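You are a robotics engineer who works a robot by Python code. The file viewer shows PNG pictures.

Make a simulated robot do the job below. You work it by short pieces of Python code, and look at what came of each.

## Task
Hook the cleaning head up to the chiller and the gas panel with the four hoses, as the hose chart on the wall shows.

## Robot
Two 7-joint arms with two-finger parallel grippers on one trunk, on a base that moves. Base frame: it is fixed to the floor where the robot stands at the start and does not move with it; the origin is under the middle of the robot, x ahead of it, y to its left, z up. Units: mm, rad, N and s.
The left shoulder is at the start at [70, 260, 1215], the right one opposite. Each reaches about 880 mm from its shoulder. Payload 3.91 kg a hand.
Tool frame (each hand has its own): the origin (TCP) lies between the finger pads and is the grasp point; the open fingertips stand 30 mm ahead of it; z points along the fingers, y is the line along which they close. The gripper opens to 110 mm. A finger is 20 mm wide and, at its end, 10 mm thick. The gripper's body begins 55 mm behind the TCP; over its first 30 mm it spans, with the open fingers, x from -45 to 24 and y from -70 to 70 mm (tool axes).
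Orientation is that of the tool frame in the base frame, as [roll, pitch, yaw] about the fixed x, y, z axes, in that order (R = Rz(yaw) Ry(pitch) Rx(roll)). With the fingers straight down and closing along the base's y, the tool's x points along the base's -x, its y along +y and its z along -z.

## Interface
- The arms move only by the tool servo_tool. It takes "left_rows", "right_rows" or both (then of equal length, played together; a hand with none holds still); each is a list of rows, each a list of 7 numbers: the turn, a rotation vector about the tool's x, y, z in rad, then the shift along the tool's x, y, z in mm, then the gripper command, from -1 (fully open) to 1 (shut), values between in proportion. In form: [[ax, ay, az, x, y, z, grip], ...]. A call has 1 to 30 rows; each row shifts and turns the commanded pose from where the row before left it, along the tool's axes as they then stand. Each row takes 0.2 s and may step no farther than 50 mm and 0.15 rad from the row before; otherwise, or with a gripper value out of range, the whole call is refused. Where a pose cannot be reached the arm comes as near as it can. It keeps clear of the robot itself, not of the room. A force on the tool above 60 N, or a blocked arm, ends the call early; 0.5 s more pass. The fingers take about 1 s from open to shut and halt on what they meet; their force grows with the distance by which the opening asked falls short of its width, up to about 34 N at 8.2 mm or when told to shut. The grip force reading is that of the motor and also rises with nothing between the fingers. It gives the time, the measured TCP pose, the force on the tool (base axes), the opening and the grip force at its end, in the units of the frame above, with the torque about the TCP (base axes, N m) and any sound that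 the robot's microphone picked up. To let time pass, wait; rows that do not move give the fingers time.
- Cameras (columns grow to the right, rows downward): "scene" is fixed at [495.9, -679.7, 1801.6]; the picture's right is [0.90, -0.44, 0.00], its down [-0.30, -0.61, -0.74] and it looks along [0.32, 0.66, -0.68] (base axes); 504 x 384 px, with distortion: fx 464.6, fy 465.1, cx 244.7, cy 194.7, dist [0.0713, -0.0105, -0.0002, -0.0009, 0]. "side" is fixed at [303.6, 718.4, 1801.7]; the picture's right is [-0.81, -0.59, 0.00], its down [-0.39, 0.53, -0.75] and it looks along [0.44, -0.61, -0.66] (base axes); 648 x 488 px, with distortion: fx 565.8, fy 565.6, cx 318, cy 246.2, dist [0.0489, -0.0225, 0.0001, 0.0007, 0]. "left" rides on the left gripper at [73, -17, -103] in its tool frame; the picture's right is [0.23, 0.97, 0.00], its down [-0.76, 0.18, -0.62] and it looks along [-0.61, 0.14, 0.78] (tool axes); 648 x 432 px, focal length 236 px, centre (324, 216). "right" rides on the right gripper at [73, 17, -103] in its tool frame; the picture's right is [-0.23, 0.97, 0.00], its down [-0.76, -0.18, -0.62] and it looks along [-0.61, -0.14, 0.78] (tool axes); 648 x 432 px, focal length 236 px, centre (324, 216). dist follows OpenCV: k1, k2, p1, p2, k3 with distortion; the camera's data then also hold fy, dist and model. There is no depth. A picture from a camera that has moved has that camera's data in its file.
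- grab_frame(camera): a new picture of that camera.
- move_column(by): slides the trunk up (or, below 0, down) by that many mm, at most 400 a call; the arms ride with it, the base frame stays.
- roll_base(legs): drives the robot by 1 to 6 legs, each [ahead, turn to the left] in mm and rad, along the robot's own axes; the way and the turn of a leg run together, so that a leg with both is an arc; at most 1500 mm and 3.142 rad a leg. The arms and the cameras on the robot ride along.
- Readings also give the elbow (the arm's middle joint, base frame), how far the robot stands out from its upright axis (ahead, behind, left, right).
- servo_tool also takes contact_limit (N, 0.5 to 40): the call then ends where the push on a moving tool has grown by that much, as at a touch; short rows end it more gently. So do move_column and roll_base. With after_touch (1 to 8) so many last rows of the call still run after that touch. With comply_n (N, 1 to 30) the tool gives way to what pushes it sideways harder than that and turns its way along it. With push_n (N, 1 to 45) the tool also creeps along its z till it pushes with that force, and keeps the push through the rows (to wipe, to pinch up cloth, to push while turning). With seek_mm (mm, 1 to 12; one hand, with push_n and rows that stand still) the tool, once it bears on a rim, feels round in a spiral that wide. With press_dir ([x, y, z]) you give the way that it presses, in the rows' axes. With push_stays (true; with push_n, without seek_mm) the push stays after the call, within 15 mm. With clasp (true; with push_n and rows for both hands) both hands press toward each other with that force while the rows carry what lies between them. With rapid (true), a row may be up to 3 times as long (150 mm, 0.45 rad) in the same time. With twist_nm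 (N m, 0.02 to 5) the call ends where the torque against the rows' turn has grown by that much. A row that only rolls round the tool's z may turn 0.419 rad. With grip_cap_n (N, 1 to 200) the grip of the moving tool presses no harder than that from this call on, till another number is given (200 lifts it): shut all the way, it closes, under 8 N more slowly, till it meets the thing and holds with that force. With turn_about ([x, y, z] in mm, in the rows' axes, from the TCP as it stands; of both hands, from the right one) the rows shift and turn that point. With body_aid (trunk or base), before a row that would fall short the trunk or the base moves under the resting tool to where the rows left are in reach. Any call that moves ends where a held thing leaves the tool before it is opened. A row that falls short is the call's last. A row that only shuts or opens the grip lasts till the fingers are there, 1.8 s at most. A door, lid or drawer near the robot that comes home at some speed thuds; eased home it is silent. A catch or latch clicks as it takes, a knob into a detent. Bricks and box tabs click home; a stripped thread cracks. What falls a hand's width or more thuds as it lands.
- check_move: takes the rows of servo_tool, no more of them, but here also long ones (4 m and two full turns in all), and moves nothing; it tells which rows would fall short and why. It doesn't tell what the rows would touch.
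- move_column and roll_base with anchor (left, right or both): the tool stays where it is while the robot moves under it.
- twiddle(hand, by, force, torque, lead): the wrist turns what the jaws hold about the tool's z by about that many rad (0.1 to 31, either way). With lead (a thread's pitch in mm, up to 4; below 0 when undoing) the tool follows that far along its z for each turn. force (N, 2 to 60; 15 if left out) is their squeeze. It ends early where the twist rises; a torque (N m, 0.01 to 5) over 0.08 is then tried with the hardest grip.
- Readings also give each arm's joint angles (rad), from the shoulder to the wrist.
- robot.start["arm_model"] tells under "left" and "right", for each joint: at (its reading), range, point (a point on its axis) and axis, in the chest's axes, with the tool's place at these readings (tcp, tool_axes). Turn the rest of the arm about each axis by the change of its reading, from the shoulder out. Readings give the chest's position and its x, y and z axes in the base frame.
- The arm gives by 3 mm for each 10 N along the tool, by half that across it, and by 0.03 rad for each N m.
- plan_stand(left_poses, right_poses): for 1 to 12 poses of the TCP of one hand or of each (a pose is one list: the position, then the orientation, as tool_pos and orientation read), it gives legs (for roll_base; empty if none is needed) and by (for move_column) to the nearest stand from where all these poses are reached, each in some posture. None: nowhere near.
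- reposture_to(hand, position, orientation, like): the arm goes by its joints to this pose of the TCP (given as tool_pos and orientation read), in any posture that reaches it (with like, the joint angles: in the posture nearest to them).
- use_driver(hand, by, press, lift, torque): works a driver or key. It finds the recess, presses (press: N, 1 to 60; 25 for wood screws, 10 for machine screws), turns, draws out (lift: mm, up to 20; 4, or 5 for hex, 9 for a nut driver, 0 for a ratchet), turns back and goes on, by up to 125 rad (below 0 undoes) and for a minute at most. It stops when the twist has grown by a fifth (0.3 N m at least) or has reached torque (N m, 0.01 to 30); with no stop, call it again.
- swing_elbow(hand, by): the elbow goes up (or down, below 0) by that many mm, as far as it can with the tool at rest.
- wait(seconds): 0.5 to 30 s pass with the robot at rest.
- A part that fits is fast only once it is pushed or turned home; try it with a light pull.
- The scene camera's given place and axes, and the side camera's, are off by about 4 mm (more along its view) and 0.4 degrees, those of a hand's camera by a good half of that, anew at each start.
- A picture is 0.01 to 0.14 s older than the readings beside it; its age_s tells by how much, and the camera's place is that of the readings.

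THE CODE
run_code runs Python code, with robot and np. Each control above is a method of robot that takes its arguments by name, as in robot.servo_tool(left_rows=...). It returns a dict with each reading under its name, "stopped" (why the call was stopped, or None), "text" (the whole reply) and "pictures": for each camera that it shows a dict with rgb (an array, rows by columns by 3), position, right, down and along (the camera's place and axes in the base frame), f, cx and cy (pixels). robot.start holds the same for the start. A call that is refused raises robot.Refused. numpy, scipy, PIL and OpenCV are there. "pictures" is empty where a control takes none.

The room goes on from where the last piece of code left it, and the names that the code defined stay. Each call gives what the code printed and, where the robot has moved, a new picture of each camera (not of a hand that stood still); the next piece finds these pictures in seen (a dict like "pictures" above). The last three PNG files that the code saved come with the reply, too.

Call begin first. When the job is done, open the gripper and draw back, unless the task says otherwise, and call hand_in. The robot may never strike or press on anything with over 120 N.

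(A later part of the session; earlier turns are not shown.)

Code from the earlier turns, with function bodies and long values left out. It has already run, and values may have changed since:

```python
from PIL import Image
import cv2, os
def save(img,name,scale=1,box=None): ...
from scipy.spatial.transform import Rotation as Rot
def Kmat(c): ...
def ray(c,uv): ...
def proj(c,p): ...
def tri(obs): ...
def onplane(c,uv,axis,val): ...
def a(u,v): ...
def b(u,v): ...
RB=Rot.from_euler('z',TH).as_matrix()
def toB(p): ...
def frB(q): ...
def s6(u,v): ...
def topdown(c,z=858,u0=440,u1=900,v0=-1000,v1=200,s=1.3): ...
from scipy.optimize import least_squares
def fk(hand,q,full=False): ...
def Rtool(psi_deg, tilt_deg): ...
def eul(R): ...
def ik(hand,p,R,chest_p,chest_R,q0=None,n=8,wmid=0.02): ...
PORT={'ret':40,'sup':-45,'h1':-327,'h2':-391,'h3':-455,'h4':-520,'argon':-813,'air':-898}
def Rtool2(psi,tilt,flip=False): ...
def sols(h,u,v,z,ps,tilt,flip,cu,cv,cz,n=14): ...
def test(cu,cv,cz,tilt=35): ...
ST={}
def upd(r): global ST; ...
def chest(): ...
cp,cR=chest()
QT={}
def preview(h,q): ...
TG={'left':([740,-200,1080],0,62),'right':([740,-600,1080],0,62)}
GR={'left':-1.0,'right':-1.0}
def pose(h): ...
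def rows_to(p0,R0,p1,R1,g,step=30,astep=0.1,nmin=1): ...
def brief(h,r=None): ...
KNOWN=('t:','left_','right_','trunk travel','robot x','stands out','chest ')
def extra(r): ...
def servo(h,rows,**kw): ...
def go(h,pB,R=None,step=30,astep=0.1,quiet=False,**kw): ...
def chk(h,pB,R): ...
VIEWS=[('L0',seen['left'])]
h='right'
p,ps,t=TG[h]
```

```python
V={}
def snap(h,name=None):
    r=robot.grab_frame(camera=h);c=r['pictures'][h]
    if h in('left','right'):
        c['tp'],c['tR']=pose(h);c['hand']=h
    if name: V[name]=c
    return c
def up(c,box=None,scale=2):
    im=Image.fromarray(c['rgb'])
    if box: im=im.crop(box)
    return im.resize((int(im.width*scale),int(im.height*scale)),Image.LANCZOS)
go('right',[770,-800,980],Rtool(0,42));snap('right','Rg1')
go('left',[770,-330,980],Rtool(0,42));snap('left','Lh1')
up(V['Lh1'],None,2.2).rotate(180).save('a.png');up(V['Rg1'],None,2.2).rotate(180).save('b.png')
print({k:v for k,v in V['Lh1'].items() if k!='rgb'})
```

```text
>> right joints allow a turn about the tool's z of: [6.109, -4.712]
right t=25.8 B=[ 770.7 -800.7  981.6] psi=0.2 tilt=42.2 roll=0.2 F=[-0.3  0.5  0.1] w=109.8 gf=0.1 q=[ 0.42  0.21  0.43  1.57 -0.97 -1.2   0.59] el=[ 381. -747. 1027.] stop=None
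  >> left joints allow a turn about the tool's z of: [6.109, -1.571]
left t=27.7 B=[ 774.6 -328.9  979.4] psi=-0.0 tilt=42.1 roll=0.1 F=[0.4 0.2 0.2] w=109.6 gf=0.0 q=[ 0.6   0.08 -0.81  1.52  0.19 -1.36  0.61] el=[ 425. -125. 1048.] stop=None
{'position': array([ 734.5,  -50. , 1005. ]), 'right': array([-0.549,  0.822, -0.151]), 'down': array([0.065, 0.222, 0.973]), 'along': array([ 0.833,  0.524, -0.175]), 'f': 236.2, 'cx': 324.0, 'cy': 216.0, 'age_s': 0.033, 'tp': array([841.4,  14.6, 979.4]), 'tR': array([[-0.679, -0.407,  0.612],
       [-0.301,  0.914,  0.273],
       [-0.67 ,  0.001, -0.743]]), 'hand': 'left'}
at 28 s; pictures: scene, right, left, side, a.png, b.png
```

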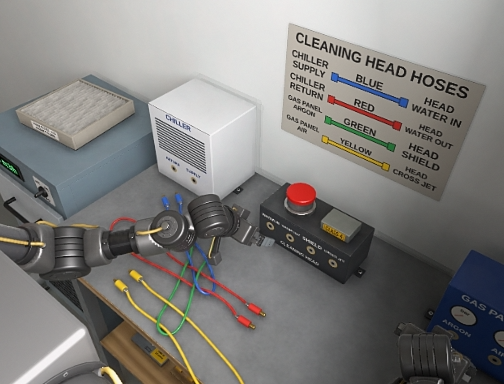

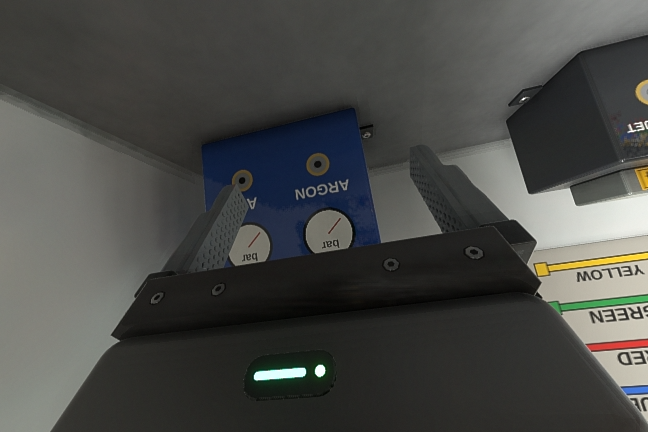

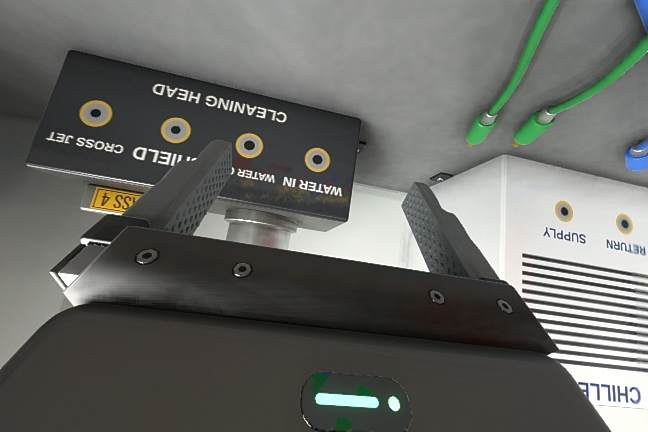

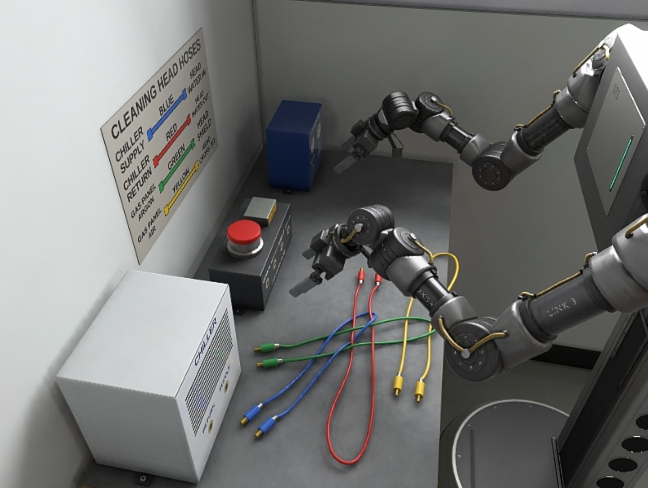

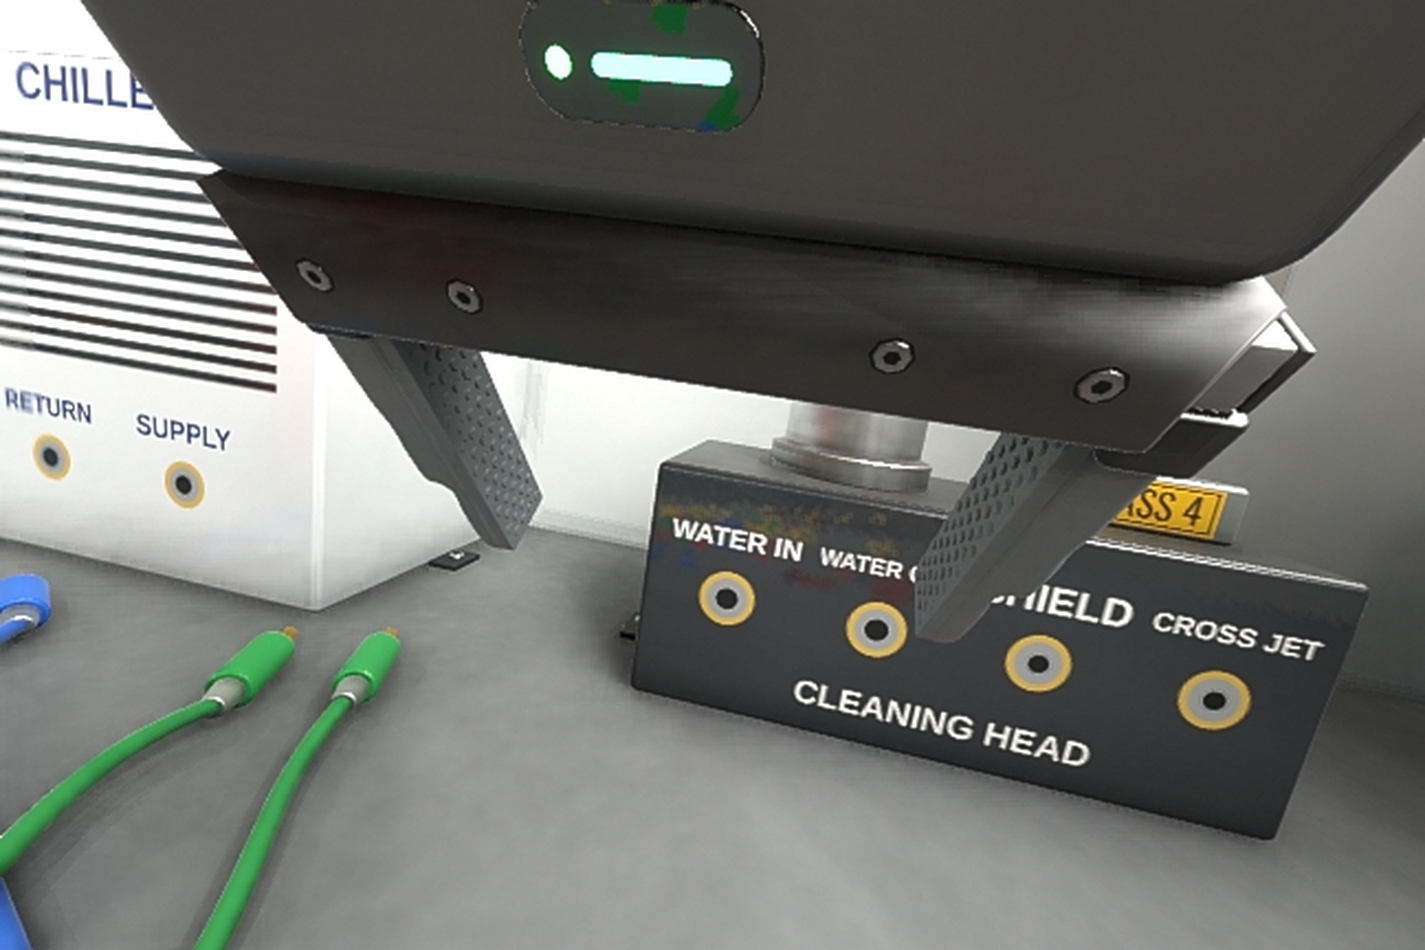

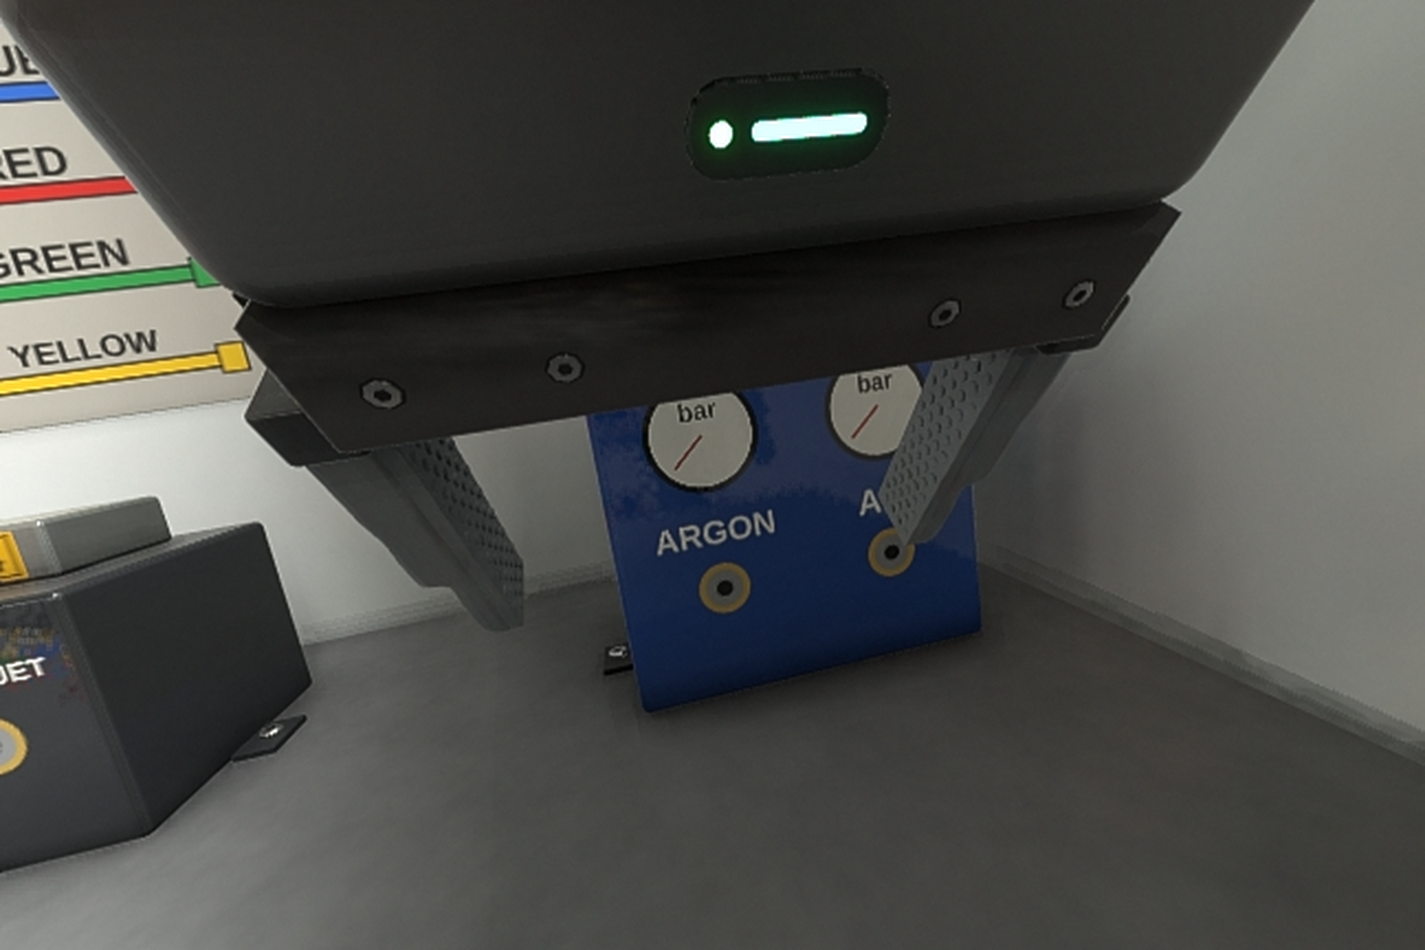

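```python
go('left',[790,-385,950],Rtool(0,36));snap('left','Lh2')
go('left',[780,-170,960],Rtool(20,36));snap('left','Lgr')
go('left',[780,-5,960],Rtool(0,36));snap('left','Lc1')
go('left',[760,-40,960],Rtool(55,36));snap('left','Lbl')
go('right',[800,-855,945],Rtool(0,36));snap('right','Rg2')
go('right',[780,-650,960],Rtool(0,36));snap('right','Rm')
go('right',[790,-490,950],Rtool(0,36));snap('right','Rh1')
def mosaic(ims,cols=2):
    w=max(i.width for i in ims);h=max(i.height for i in ims);rows=-(-len(ims)//cols)
    M=Image.new('RGB',(w*cols,h*rows))
    for k,i in enumerate(ims): M.paste(i,((k%cols)*w,(k//cols)*h))
    return M
mosaic([up(V[k],(0,0,648,280),1.2) for k in ('Lh2','Lgr','Lc1','Lbl','Rg2','Rm','Rh1')]).save('a.png')
```

```text
>> left joints allow a turn about the tool's z of: [6.109, -0.873]
left t=28.7 B=[ 787.  -384.9  950. ] psi=0.0 tilt=35.9 roll=0.0 F=[-0.3 -0.1 -1.3] w=109.6 gf=0.0 q=[ 0.65 -0.09 -0.79  1.25  0.17 -1.32  0.62] el=[ 440. -187. 1064.] stop=None
  >> left joints allow a turn about the tool's z of: [6.283, -2.793]
left t=30.8 B=[ 779.1 -173.4  960.4] psi=20.0 tilt=36.3 roll=-0.0 F=[ 0.4  0.5 -0.1] w=109.6 gf=0.1 q=[ 0.54  0.21 -0.6   1.53  0.26 -1.47  0.63] el=[ 411.  -69. 1043.] stop=None
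  >> left joints allow a turn about the tool's z of: [4.887, -5.934]
left t=32.6 B=[778.7  -2.5 955.9] psi=-0.1 tilt=35.7 roll=-0.4 F=[-0.9  0.1  0.3] w=109.6 gf=0.0 q=[ 0.48  0.02  0.46  1.48 -0.46 -1.35 -0.02] el=[ 394. -109. 1026.] stop=None
  >> left joints allow a turn about the tool's z of: [5.411, -2.793]
left t=35.1 B=[761.2 -39.5 963.1] psi=55.6 tilt=36.2 roll=0.0 F=[-0.4 -0.2 -0.7] w=109.6 gf=0.0 q=[ 0.65  0.39 -0.76  1.44  0.52 -1.69  0.97] el=[ 427.   -5. 1076.] stop=None
  >> right joints allow a turn about the tool's z of: [6.109, -5.236]
right t=36.3 B=[ 801.5 -853.8  942.2] psi=0.1 tilt=35.9 roll=-0.1 F=[-0.4 -0.   0.2] w=109.8 gf=0.0 q=[ 0.53  0.34  0.33  1.22 -0.82 -1.09  0.46] el=[ 410. -788. 1059.] stop=None
  >> right joints allow a turn about the tool's z of: [2.967, -5.76]
right t=38.1 B=[ 781.4 -650.2  961.6] psi=-0.1 tilt=35.9 roll=-0.2 F=[-1.   0.1 -0.6] w=109.8 gf=0.0 q=[ 0.43  0.14 -0.04  1.59 -0.59 -1.35  0.66] el=[ 386. -704. 1021.] stop=None
  >> right joints allow a turn about the tool's z of: [2.269, -6.109]
right t=39.9 B=[ 787.3 -491.9  950.1] psi=-0.0 tilt=35.9 roll=-0.1 F=[-0.3  0.   1.2] w=109.8 gf=0.0 q=[ 0.58  0.1  -0.61  1.44 -0.22 -1.35  0.84] el=[ 432. -673. 1049.] stop=None
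at 40 s; pictures: scene, right, left, side, a.png
```

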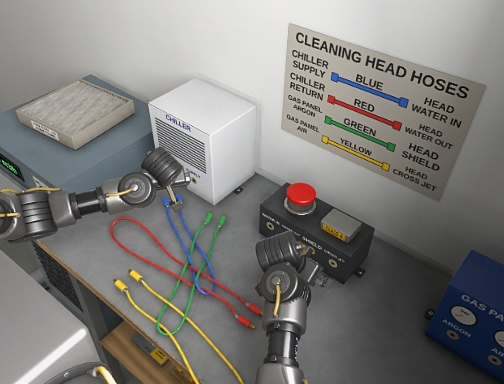

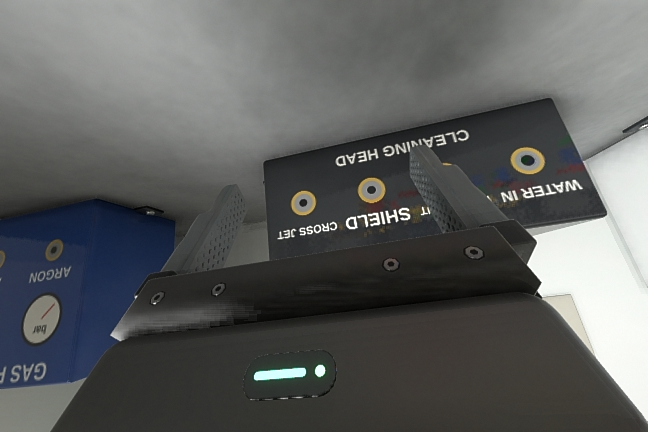

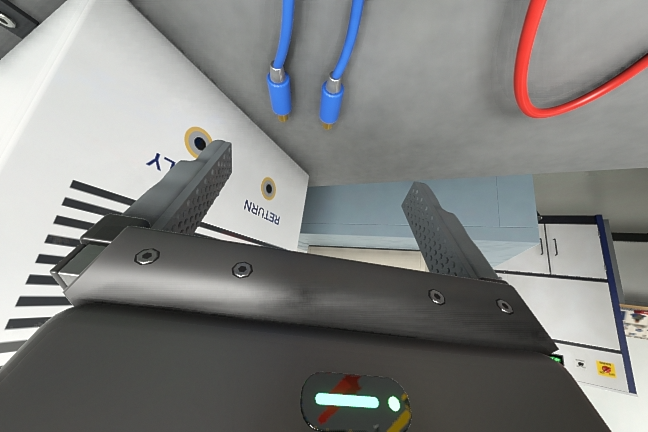

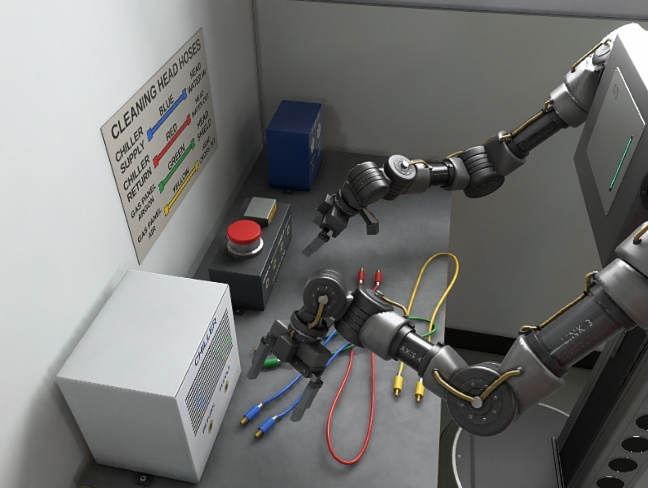

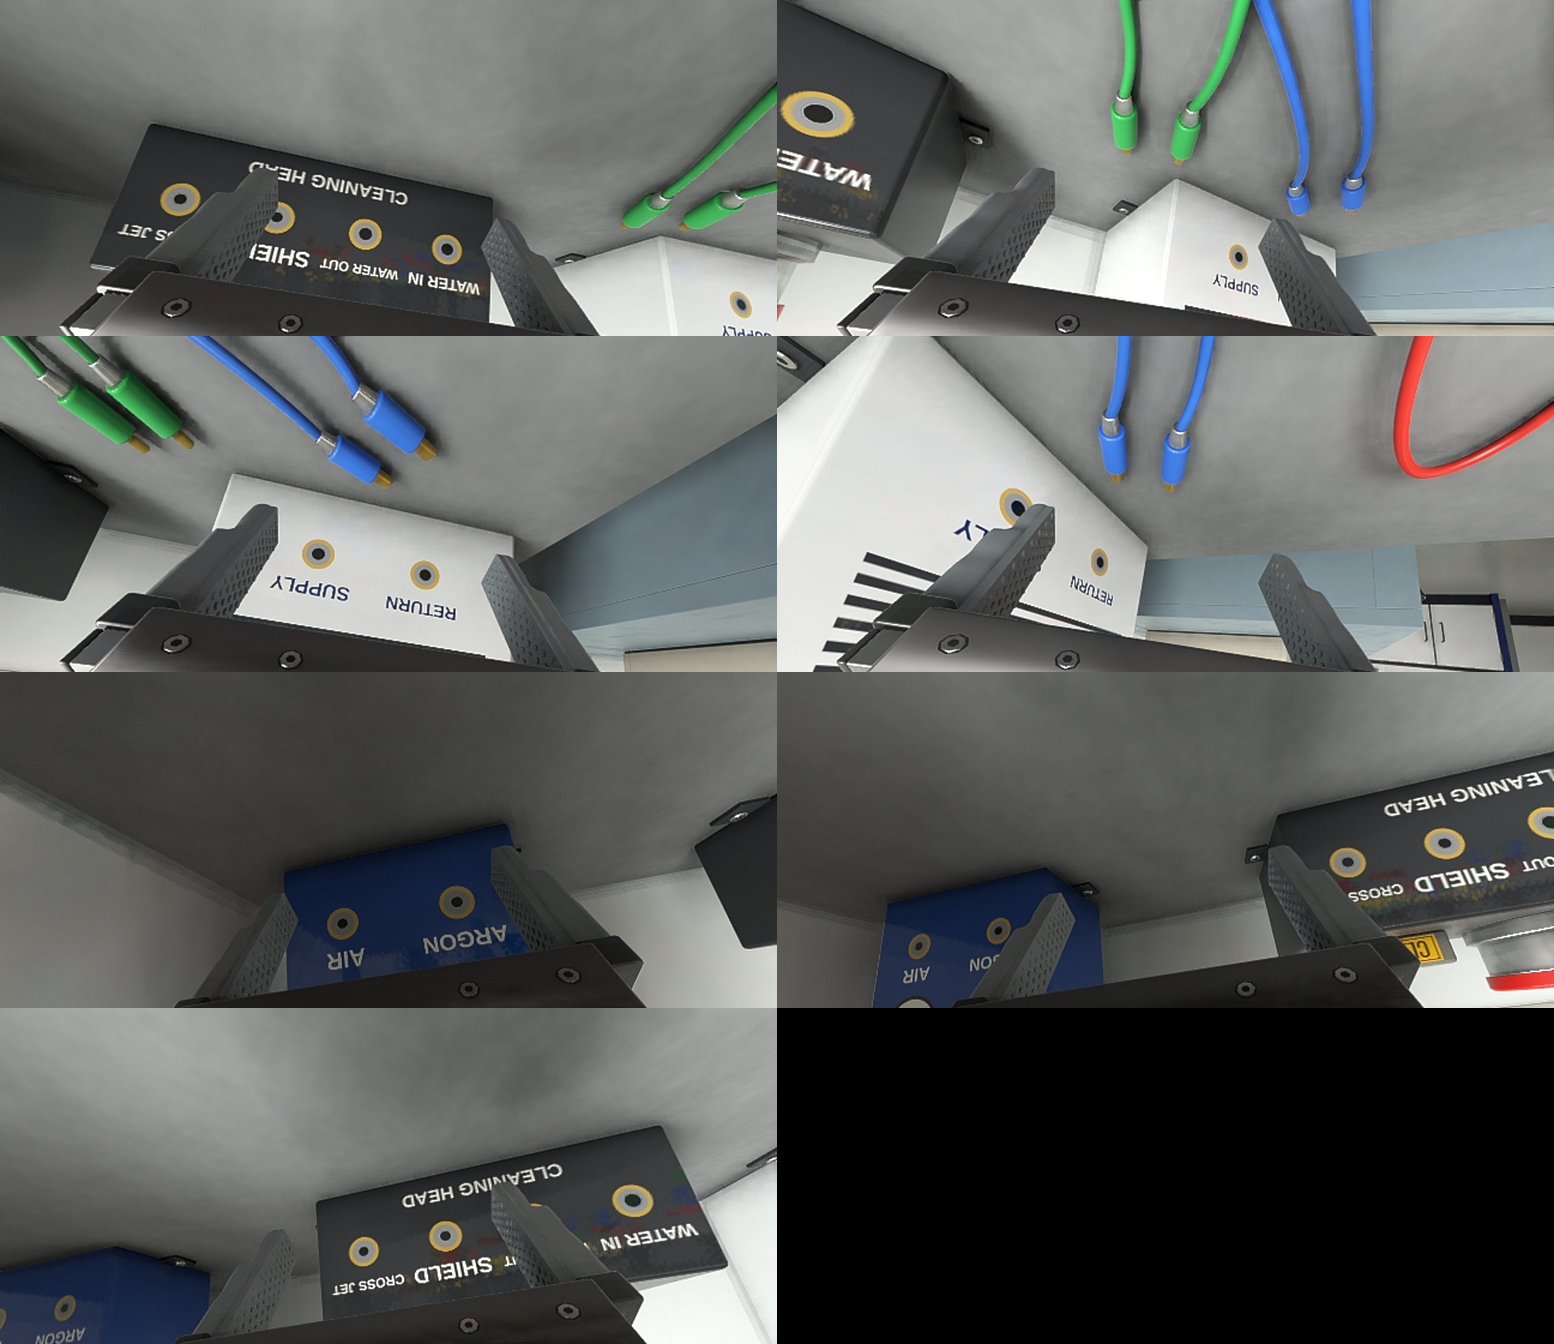

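```python
r=robot.grab_frame(camera='left');print(r.keys());print(r['text'])
r=upd(robot.wait(seconds=1));brief('left');brief('right')
for k,c in V.items():
    print(k,np.round(c['tR'].T@(c['position']-c['tp']),2),np.round(c['tR'].T@c['along'],4),np.round(c['tR'].T@c['right'],4))
```

```text
dict_keys(['stopped', 'text', 'taken', 'pictures'])
taken
left t=40.9 B=[761.1 -39.1 962.9] psi=55.5 tilt=36.2 roll=0.1 F=[-0.3 -0.2 -0.1] w=109.6 gf=0.2 q=[ 0.64  0.39 -0.75  1.44  0.52 -1.69  0.97] el=[ 427.   -5. 1076.] stop=None
right t=40.9 B=[ 787.2 -491.8  950.1] psi=-0.0 tilt=35.9 roll=-0.1 F=[ 0.4  0.1 -1. ] w=109.8 gf=0.1 q=[ 0.58  0.1  -0.61  1.44 -0.22 -1.35  0.84] el=[ 432. -673. 1049.] stop=None
Rg1 [  74.25   17.43 -102.96] [-0.606 -0.143  0.783] [-0.228  0.974  0.002]
Lh1 [  74.86  -15.53 -102.04] [-0.606  0.14   0.783] [0.226 0.974 0.001]
Lh2 [  73.86  -17.69 -102.18] [-0.607  0.141  0.782] [0.227 0.974 0.   ]
Lgr [  73.67  -15.68 -101.7 ] [-0.607  0.141  0.782] [0.228 0.974 0.001]
Lc1 [  71.68  -17.13 -103.06] [-0.608  0.143  0.781] [ 0.228  0.974 -0.001]
Lbl [  73.45  -16.5  -102.35] [-0.606  0.141  0.783] [ 0.226  0.974 -0.001]
Rg2 [  73.76   17.2  -101.63] [-0.608 -0.142  0.781] [-0.227  0.974  0.   ]
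Rm [  73.74   16.11 -105.22] [-0.608 -0.141  0.781] [-0.226  0.974 -0.   ]
Rh1 [  73.22   18.62 -102.11] [-0.608 -0.141  0.781] [-0.227  0.974 -0.001]
at 41 s; pictures: scene, side
```

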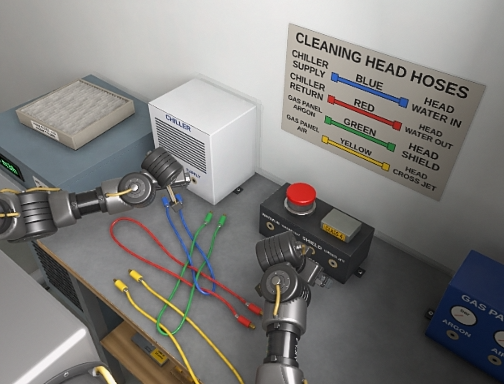

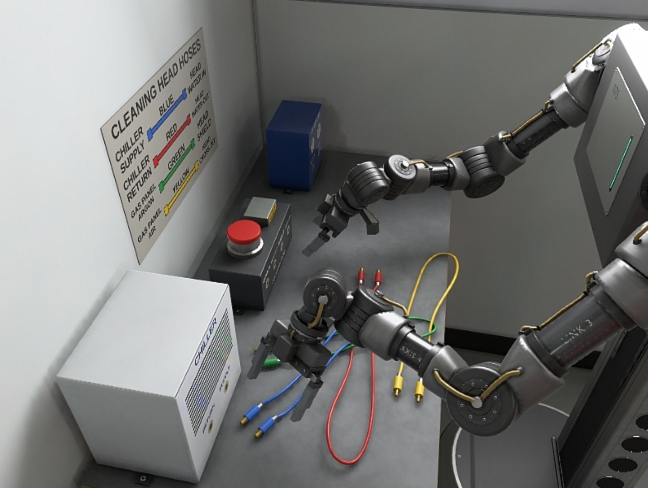

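```python
def warp(c,o,ex,ey,W,H,s,interp=cv2.INTER_CUBIC):
    # o = bench point at patch centre, ex/ey bench unit vectors for picture right / down, s px per mm
    xx,yy=np.meshgrid((np.arange(W)-(W-1)/2)/s,(np.arange(H)-(H-1)/2)/s)
    p=frB((np.array(o)+xx[...,None]*np.array(ex)+yy[...,None]*np.array(ey)).reshape(-1,3))
    q=(p-c['position'])@np.array([c['right'],c['down'],c['along']]).T
    x=q[:,0]/q[:,2];y=q[:,1]/q[:,2]
    d=c.get('dist',np.zeros(5));r2=x*x+y*y;k=1+d[0]*r2+d[1]*r2**2
    xd=x*k+2*d[2]*x*y+d[3]*(r2+2*x*x);yd=y*k+d[2]*(r2+2*y*y)+2*d[3]*x*y
    mx=(xd*c['f']+c['cx']);my=(yd*c.get('fy',c['f'])+c['cy']);mx[q[:,2]<10]=-99
    return cv2.remap(np.ascontiguousarray(c['rgb']),mx.reshape(H,W).astype(np.float32),my.reshape(H,W).astype(np.float32),interp)
PP={k:np.array([869.5,v,906.]) for k,v in PORT.items()}
def find_port(c,k,s=4,N=200):
    im=warp(c,PP[k],[0,-1,0],[0,0,-1],N,N,s).astype(np.float32)
    g=im.mean(2);yel=(im[...,0]+im[...,1])/2-im[...,2]
    n=int(15*s);xx,yy=np.meshgrid(np.arange(-n,n+1)/s,np.arange(-n,n+1)/s);rr=np.hypot(xx,yy)
    t1=np.where(rr<4.3,-1.,np.where(rr<8.5,0.35,0));t1=cv2.GaussianBlur(t1.astype(np.float32),(0,0),2)
    t2=np.where((rr>9.5)&(rr<12.5),1.,0);t2=cv2.GaussianBlur(t2.astype(np.float32),(0,0),2)
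    m1=cv2.matchTemplate(g,t1,cv2.TM_CCOEFF_NORMED);m2=cv2.matchTemplate(yel,t2,cv2.TM_CCOEFF_NORMED)
    m=m1+m2;j,i=np.unravel_index(m.argmax(),m.shape)
    dx=(i+n-(N-1)/2)/s;dy=(j+n-(N-1)/2)/s
    p=PP[k]+np.array([0,-dx,-dy])
    im=im.astype(np.uint8).copy();cv2.circle(im,(i+n,j+n),int(4.3*s),(255,0,0),1);cv2.circle(im,(i+n,j+n),int(12.5*s),(255,0,0),1)
    return p,m1[j,i],m2[j,i],im
V['L0']=VIEWS[0][1]
OBS=[];ims=[]
for vn,ks in {'L0':['sup','ret'],'Lh1':['h1','h2','h3','h4','sup','ret'],'Lh2':['h1','h2','h4','sup'],'Lgr':['h1','sup'],'Lc1':['sup','ret'],'Lbl':['ret'],'Rg1':['argon','air'],'Rg2':['argon','air'],'Rm':['air','h3','h4'],'Rh1':['h1','h3','h4','argon']}.items():
    for k in ks:
        p,m1,m2,im=find_port(V[vn],k);print(vn,k,p,round(m1,2),round(m2,2));ims.append(Image.fromarray(im))
        OBS.append((vn,k,proj(V[vn],frB(p))))
mosaic(ims,7).save('a.png')
for k in PORT:
    for hh in 'LR':
        o=[(V[vn],uv) for vn,kk,uv in OBS if kk==k and vn[0]==hh]
        if len(o)>1:
            p,e=tri(o);print(k,hh,toB(p),e)
```

```text
L0 sup [869.5   -42.125 908.875] 0.5 0.95
L0 ret [869.5    44.625 908.125] 0.47 0.95
Lh1 h1 [ 869.5   -328.625  911.125] 0.52 0.96
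Lh1 h2 [ 869.5   -394.125  911.375] 0.52 0.96
Lh1 h3 [ 869.5   -459.125  911.875] 0.46 0.97
Lh1 h4 [ 869.5   -524.125  912.125] 0.46 0.97
Lh1 sup [869.5   -37.375 909.625] 0.48 0.93
Lh1 ret [869.5    49.875 909.375] 0.41 0.9
Lh2 h1 [ 869.5   -327.875  913.375] 0.53 0.95
Lh2 h2 [ 869.5   -393.125  913.875] 0.51 0.97
Lh2 h4 [ 869.5   -522.875  914.375] 0.47 0.96
Lh2 sup [869.5   -36.625 912.125] 0.43 0.92
Lgr h1 [ 869.5   -331.625  913.625] 0.48 0.98
Lgr sup [869.5   -42.875 911.625] 0.49 0.91
Lc1 sup [869.5   -47.625 913.875] 0.51 0.96
Lc1 ret [869.5    38.375 913.375] 0.51 0.96
Lbl ret [869.5    41.125 911.125] 0.49 0.91
Rg1 argon [ 869.5   -813.625  915.125] 0.57 0.64
Rg1 air [ 869.5   -896.375  915.125] 0.54 0.57
Rg2 argon [ 869.5   -815.375  914.625] 0.54 0.67
Rg2 air [ 869.5   -897.375  914.375] 0.56 0.65
Rm air [ 869.5   -895.375  914.625] 0.53 0.6
Rm h3 [ 869.5   -461.125  914.875] 0.45 0.93
Rm h4 [ 869.5   -524.875  914.875] 0.43 0.92
Rh1 h1 [ 869.5   -331.625  915.625] 0.53 0.91
Rh1 h3 [ 869.5   -458.125  915.125] 0.41 0.91
Rh1 h4 [ 869.5   -521.125  914.875] 0.43 0.9
Rh1 argon [ 869.5   -806.125  913.875] 0.53 0.55
ret L [863.154  36.465 913.715] [1.579 1.503 2.076 1.792]
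sup L [863.502 -47.141 913.989] [1.298 1.613 0.419 0.998 2.126]
h1 L [ 864.823 -329.294  914.639] [1.406 0.517 0.914]
h2 L [ 864.71  -393.144  914.557] [1.05 1.05]
h3 R [ 873.614 -457.816  913.361] [0.203 0.203]
h4 L [ 863.418 -519.187  915.67 ] [0.918 0.918]
h4 R [ 874.486 -522.321  912.89 ] [0.106 0.106]
argon R [ 874.894 -814.585  912.493] [0.427 0.292 0.603]
air R [ 871.7   -897.854  913.848] [0.451 0.301 0.158]
at 41 s; pictures: a.png
```

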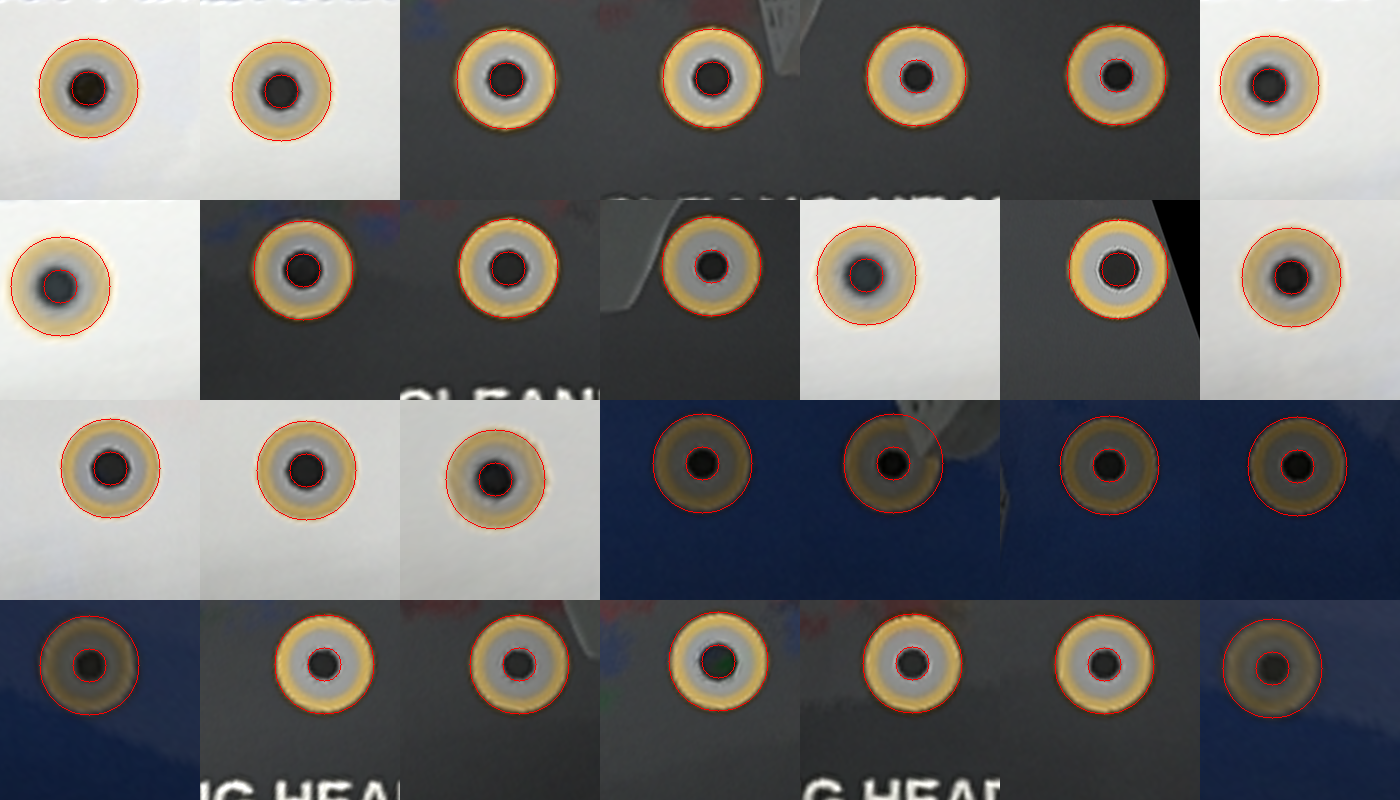

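```python
def nominal(h):
    cs=[c for k,c in V.items() if c.get('hand')==h]
    M=np.mean([np.array([c['right'],c['down'],c['along']])@c['tR'] for c in cs],0)
    U,_,Wt=np.linalg.svd(M);M=U@Wt
    return np.array([73.3,-17 if h=='left' else 17,-102.7]),M
NOM={h:nominal(h) for h in('left','right')}
def toolcam(h,cal=None):
    t,M=NOM[h]
    if cal is not None:
        t=t+M.T@cal[:3];M=Rot.from_rotvec(cal[3:6]).as_matrix()@M
    return dict(position=t,right=M[0],down=M[1],along=M[2],f=236.2*(1+(cal[6] if cal is not None else 0)),cx=324.,cy=216.)
def overlay(c,ptsuv,box,s,lines=(),col=(255,0,0)):
    im=np.array(up(c,box,s))
    f=lambda uv:(int(round((uv[0]+.5-box[0])*s-.5)),int(round((uv[1]+.5-box[1])*s-.5)))
    for uv in ptsuv: cv2.circle(im,f(uv),2,col,-1)
    for L in lines:
        for p,q in zip(L[:-1],L[1:]): cv2.line(im,f(p),f(q),col,1)
    return Image.fromarray(im)
ims=[]
for h,vn in(('left','Lc1'),('right','Rh1')):
    tc=toolcam(h)
    for sy,box in((-1,(160,120,280,240)),(1,(380,130,500,250))):
        if h=='right': box=(170,160,290,280) if sy<0 else (380,120,500,240)
        L=proj(tc,[[10,sy*55,-20],[10,sy*55,30],[-10,sy*55,30],[-10,sy*55,-20]]);print(h,sy,L[1:3],box)
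        ims.append(overlay(V[vn],L[1:3],box,6))
mosaic(ims).save('a.png')
```

```text
left -1 [[235.333 144.856]
 [235.359 174.807]] (160, 120, 280, 240)
left 1 [[410.435 182.395]
 [397.541 206.746]] (380, 130, 500, 250)
right -1 [[237.648 182.207]
 [250.544 206.559]] (170, 160, 290, 280)
right 1 [[412.783 144.653]
 [412.747 174.62 ]] (380, 120, 500, 240)
at 41 s; pictures: a.png
```

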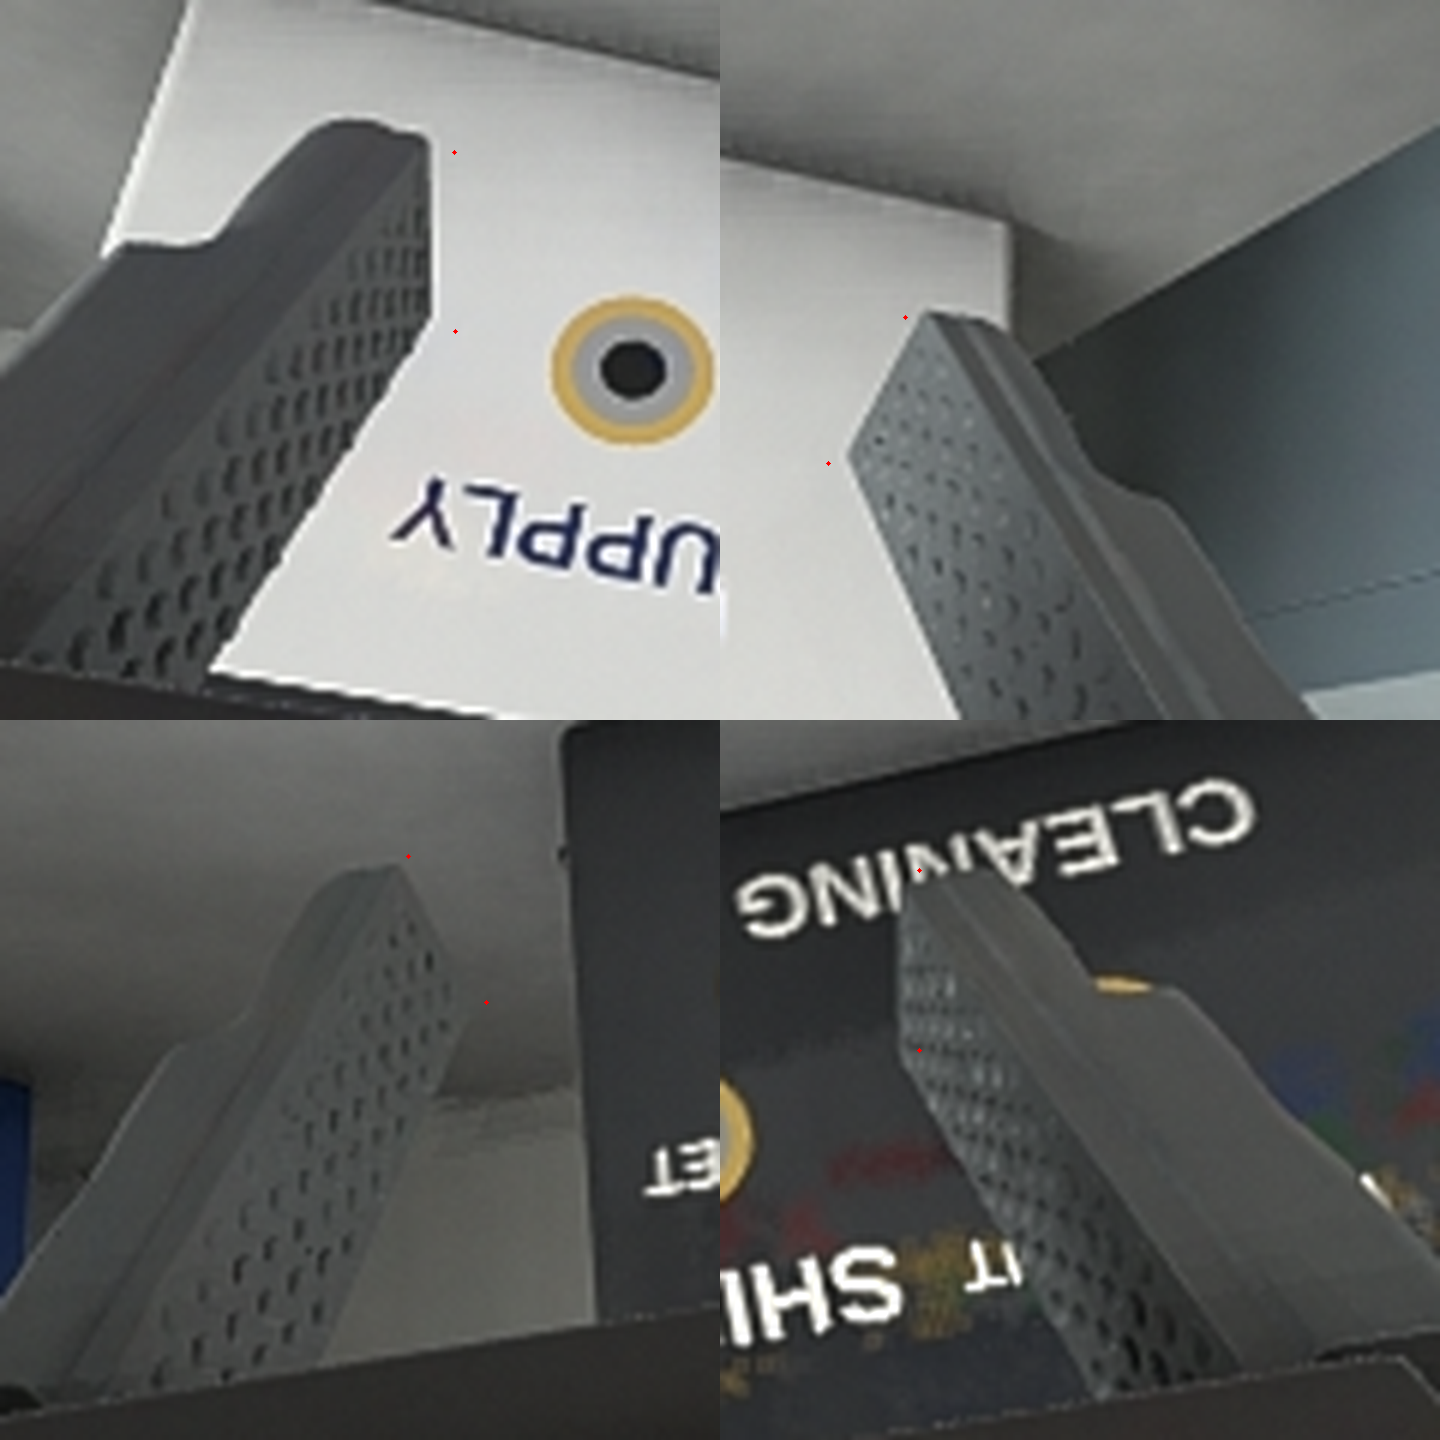

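```python
FING={'left':[([10,-54.8,30],(231.2,142.0)),([-10,-54.8,30],(231.5,172.5)),([10,54.8,30],(414.2,181.5)),([-10,54.8,30],(400.8,205.7))],
'right':[([10,-54.9,30],(236.2,183.5)),([-10,-54.9,30],(247.8,207.0)),([10,54.9,30],(410,145.3)),([-10,54.9,30],(409.3,174.5))]}
def corrected(c,cal,dp=np.zeros(6)):
    M=np.array([c['right'],c['down'],c['along']]);t=c['position']+M.T@cal[:3]+dp[:3]
    M=Rot.from_rotvec(cal[3:6]+dp[3:]).as_matrix()@M
    d=dict(c);d.update(position=t,right=M[0],down=M[1],along=M[2],f=236.2*(1+cal[6]));return d
def fproj(c,p):
    q=np.array([c['right'],c['down'],c['along']])@(np.array(p,float)-c['position']);return np.array([q[0]/q[2]*c['f']+c['cx'],q[1]/q[2]*c['f']+c['cy']])
vns=sorted({o[0] for o in OBS});pk=list(PORT)
def ba(sp=0.8,sf=0.01):
    def unpack(x):
        cal={'L':x[0:7],'R':x[7:14]};u0,du,z0=x[14:17];vs=dict(zip(pk,x[17:25]));dv={n:x[25+6*i:31+6*i] for i,n in enumerate(vns)}
        return cal,{k:np.array([u0+du*(vs[k]+400),vs[k],z0]) for k in pk},dv
    def res(x):
        cal,pp,dv=unpack(x);r=[]
        cc={n:corrected(V[n],cal[n[0]],dv[n]) for n in vns}
        for n,k,uv in OBS: r+=list((fproj(cc[n],frB(pp[k]))-uv)/0.2)
        for h in FING:
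            tc=toolcam(h,cal[h[0].upper()])
            for p,uv in FING[h]: r+=list((fproj(tc,p)-uv)/0.7)
            r+=list(cal[h[0].upper()]/[2,2,5,.004,.004,.004,sf])
        for n in vns: r+=list(dv[n]/[sp,sp,sp,.001,.001,.001])
        return np.array(r)
    x0=np.r_[np.zeros(14),869,0,914,[PORT[k] for k in pk],np.zeros(6*len(vns))]
    s=least_squares(res,x0,x_scale='jac');cal,pp,dv=unpack(s.x)
    print('cost',2*s.cost,len(s.fun)-len(x0));print(cal);print(s.x[14:17]);print(pp);print('view sd',np.std([d[:3] for d in dv.values()]))
    sd=np.sqrt(np.diag(np.linalg.inv(s.jac.T@s.jac)));print(sd[:25])
    return cal,pp
ba(0.2,0.01);ba(0.8,0.01);cal,pp=ba(0.8,0.001)
```

```text
cost 128.1277482633679 61
{'L': array([ 0.578, -0.433,  5.98 ,  0.004,  0.004, -0.001, -0.008]), 'R': array([ 1.35 , -0.225, -0.723,  0.001, -0.002,  0.004, -0.005])}
[870.254  -0.005 913.899]
{'ret': array([867.878,  37.952, 913.899]), 'sup': array([868.334, -46.04 , 913.899]), 'h1': array([ 869.865, -328.284,  913.899]), 'h2': array([ 870.213, -392.456,  913.899]), 'h3': array([ 870.56 , -456.386,  913.899]), 'h4': array([ 870.909, -520.704,  913.899]), 'argon': array([ 872.494, -812.875,  913.899]), 'air': array([ 872.952, -897.319,  913.899])}
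view sd 0.2053878402883125
[0.325 0.376 0.933 0.002 0.002 0.001 0.005 0.346 0.547 1.344 0.003 0.002 0.001 0.007 0.44  0.001 0.31  0.437 0.359 0.247 0.256 0.263 0.279 0.337 0.447]
cost 45.58082416258825 61
{'L': array([ 0.172, -0.329,  7.008,  0.003,  0.002, -0.002, -0.008]), 'R': array([ 1.366, -0.343, -0.68 ,  0.001, -0.002,  0.004,  0.001])}
[871.496  -0.007 913.335]
{'ret': array([868.466,  38.463, 913.335]), 'sup': array([869.046, -45.443, 913.335]), 'h1': array([ 870.998, -328.01 ,  913.335]), 'h2': array([ 871.442, -392.259,  913.335]), 'h3': array([ 871.885, -456.422,  913.335]), 'h4': array([ 872.33 , -520.737,  913.335]), 'argon': array([ 874.349, -813.018,  913.335]), 'air': array([ 874.934, -897.663,  913.335])}
view sd 0.6061604223333091
[0.379 0.44  1.182 0.003 0.002 0.001 0.007 0.441 0.583 1.424 0.003 0.002 0.001 0.008 0.688 0.002 0.437 0.908 0.687 0.448 0.448 0.468 0.499 0.655 0.856]
cost 46.92726565558718 61
{'L': array([ 0.032, -0.26 ,  5.747,  0.002,  0.001, -0.002, -0.   ]), 'R': array([ 1.398, -0.366, -0.493,  0.001, -0.002,  0.004,  0.   ])}
[871.682  -0.007 913.285]
{'ret': array([868.71 ,  38.628, 913.285]), 'sup': array([869.278, -45.281, 913.285]), 'h1': array([ 871.193, -327.914,  913.285]), 'h2': array([ 871.628, -392.167,  913.285]), 'h3': array([ 872.063, -456.331,  913.285]), 'h4': array([ 872.499, -520.653,  913.285]), 'argon': array([ 874.48 , -813.033,  913.285]), 'air': array([ 875.054, -897.722,  913.285])}
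view sd 0.6348216074114763
[0.351 0.438 0.485 0.003 0.002 0.001 0.001 0.439 0.582 0.548 0.003 0.002 0.001 0.001 0.58  0.002 0.423 0.892 0.666 0.44  0.441 0.455 0.48  0.652 0.849]
at 41 s; pictures: none, as the robot has not moved
```

```python
CAL={'left':cal['L'],'right':cal['R']};PP={k:v.copy() for k,v in pp.items()};PSI0=0.4
def cc(c): return corrected(c,CAL[c['hand']]) if 'hand' in c else c
V['L0']=dict(V['L0'],hand='left')
mosaic([up(V['Lc1'],(0,0,180,130),4),up(V['Lc1'],(230,10,410,140),4),up(V['Lbl'],(220,20,400,150),4),up(V['Lgr'],(230,30,410,160),4)]).save('a.png')
```

```text
at 41 s; pictures: a.png
```

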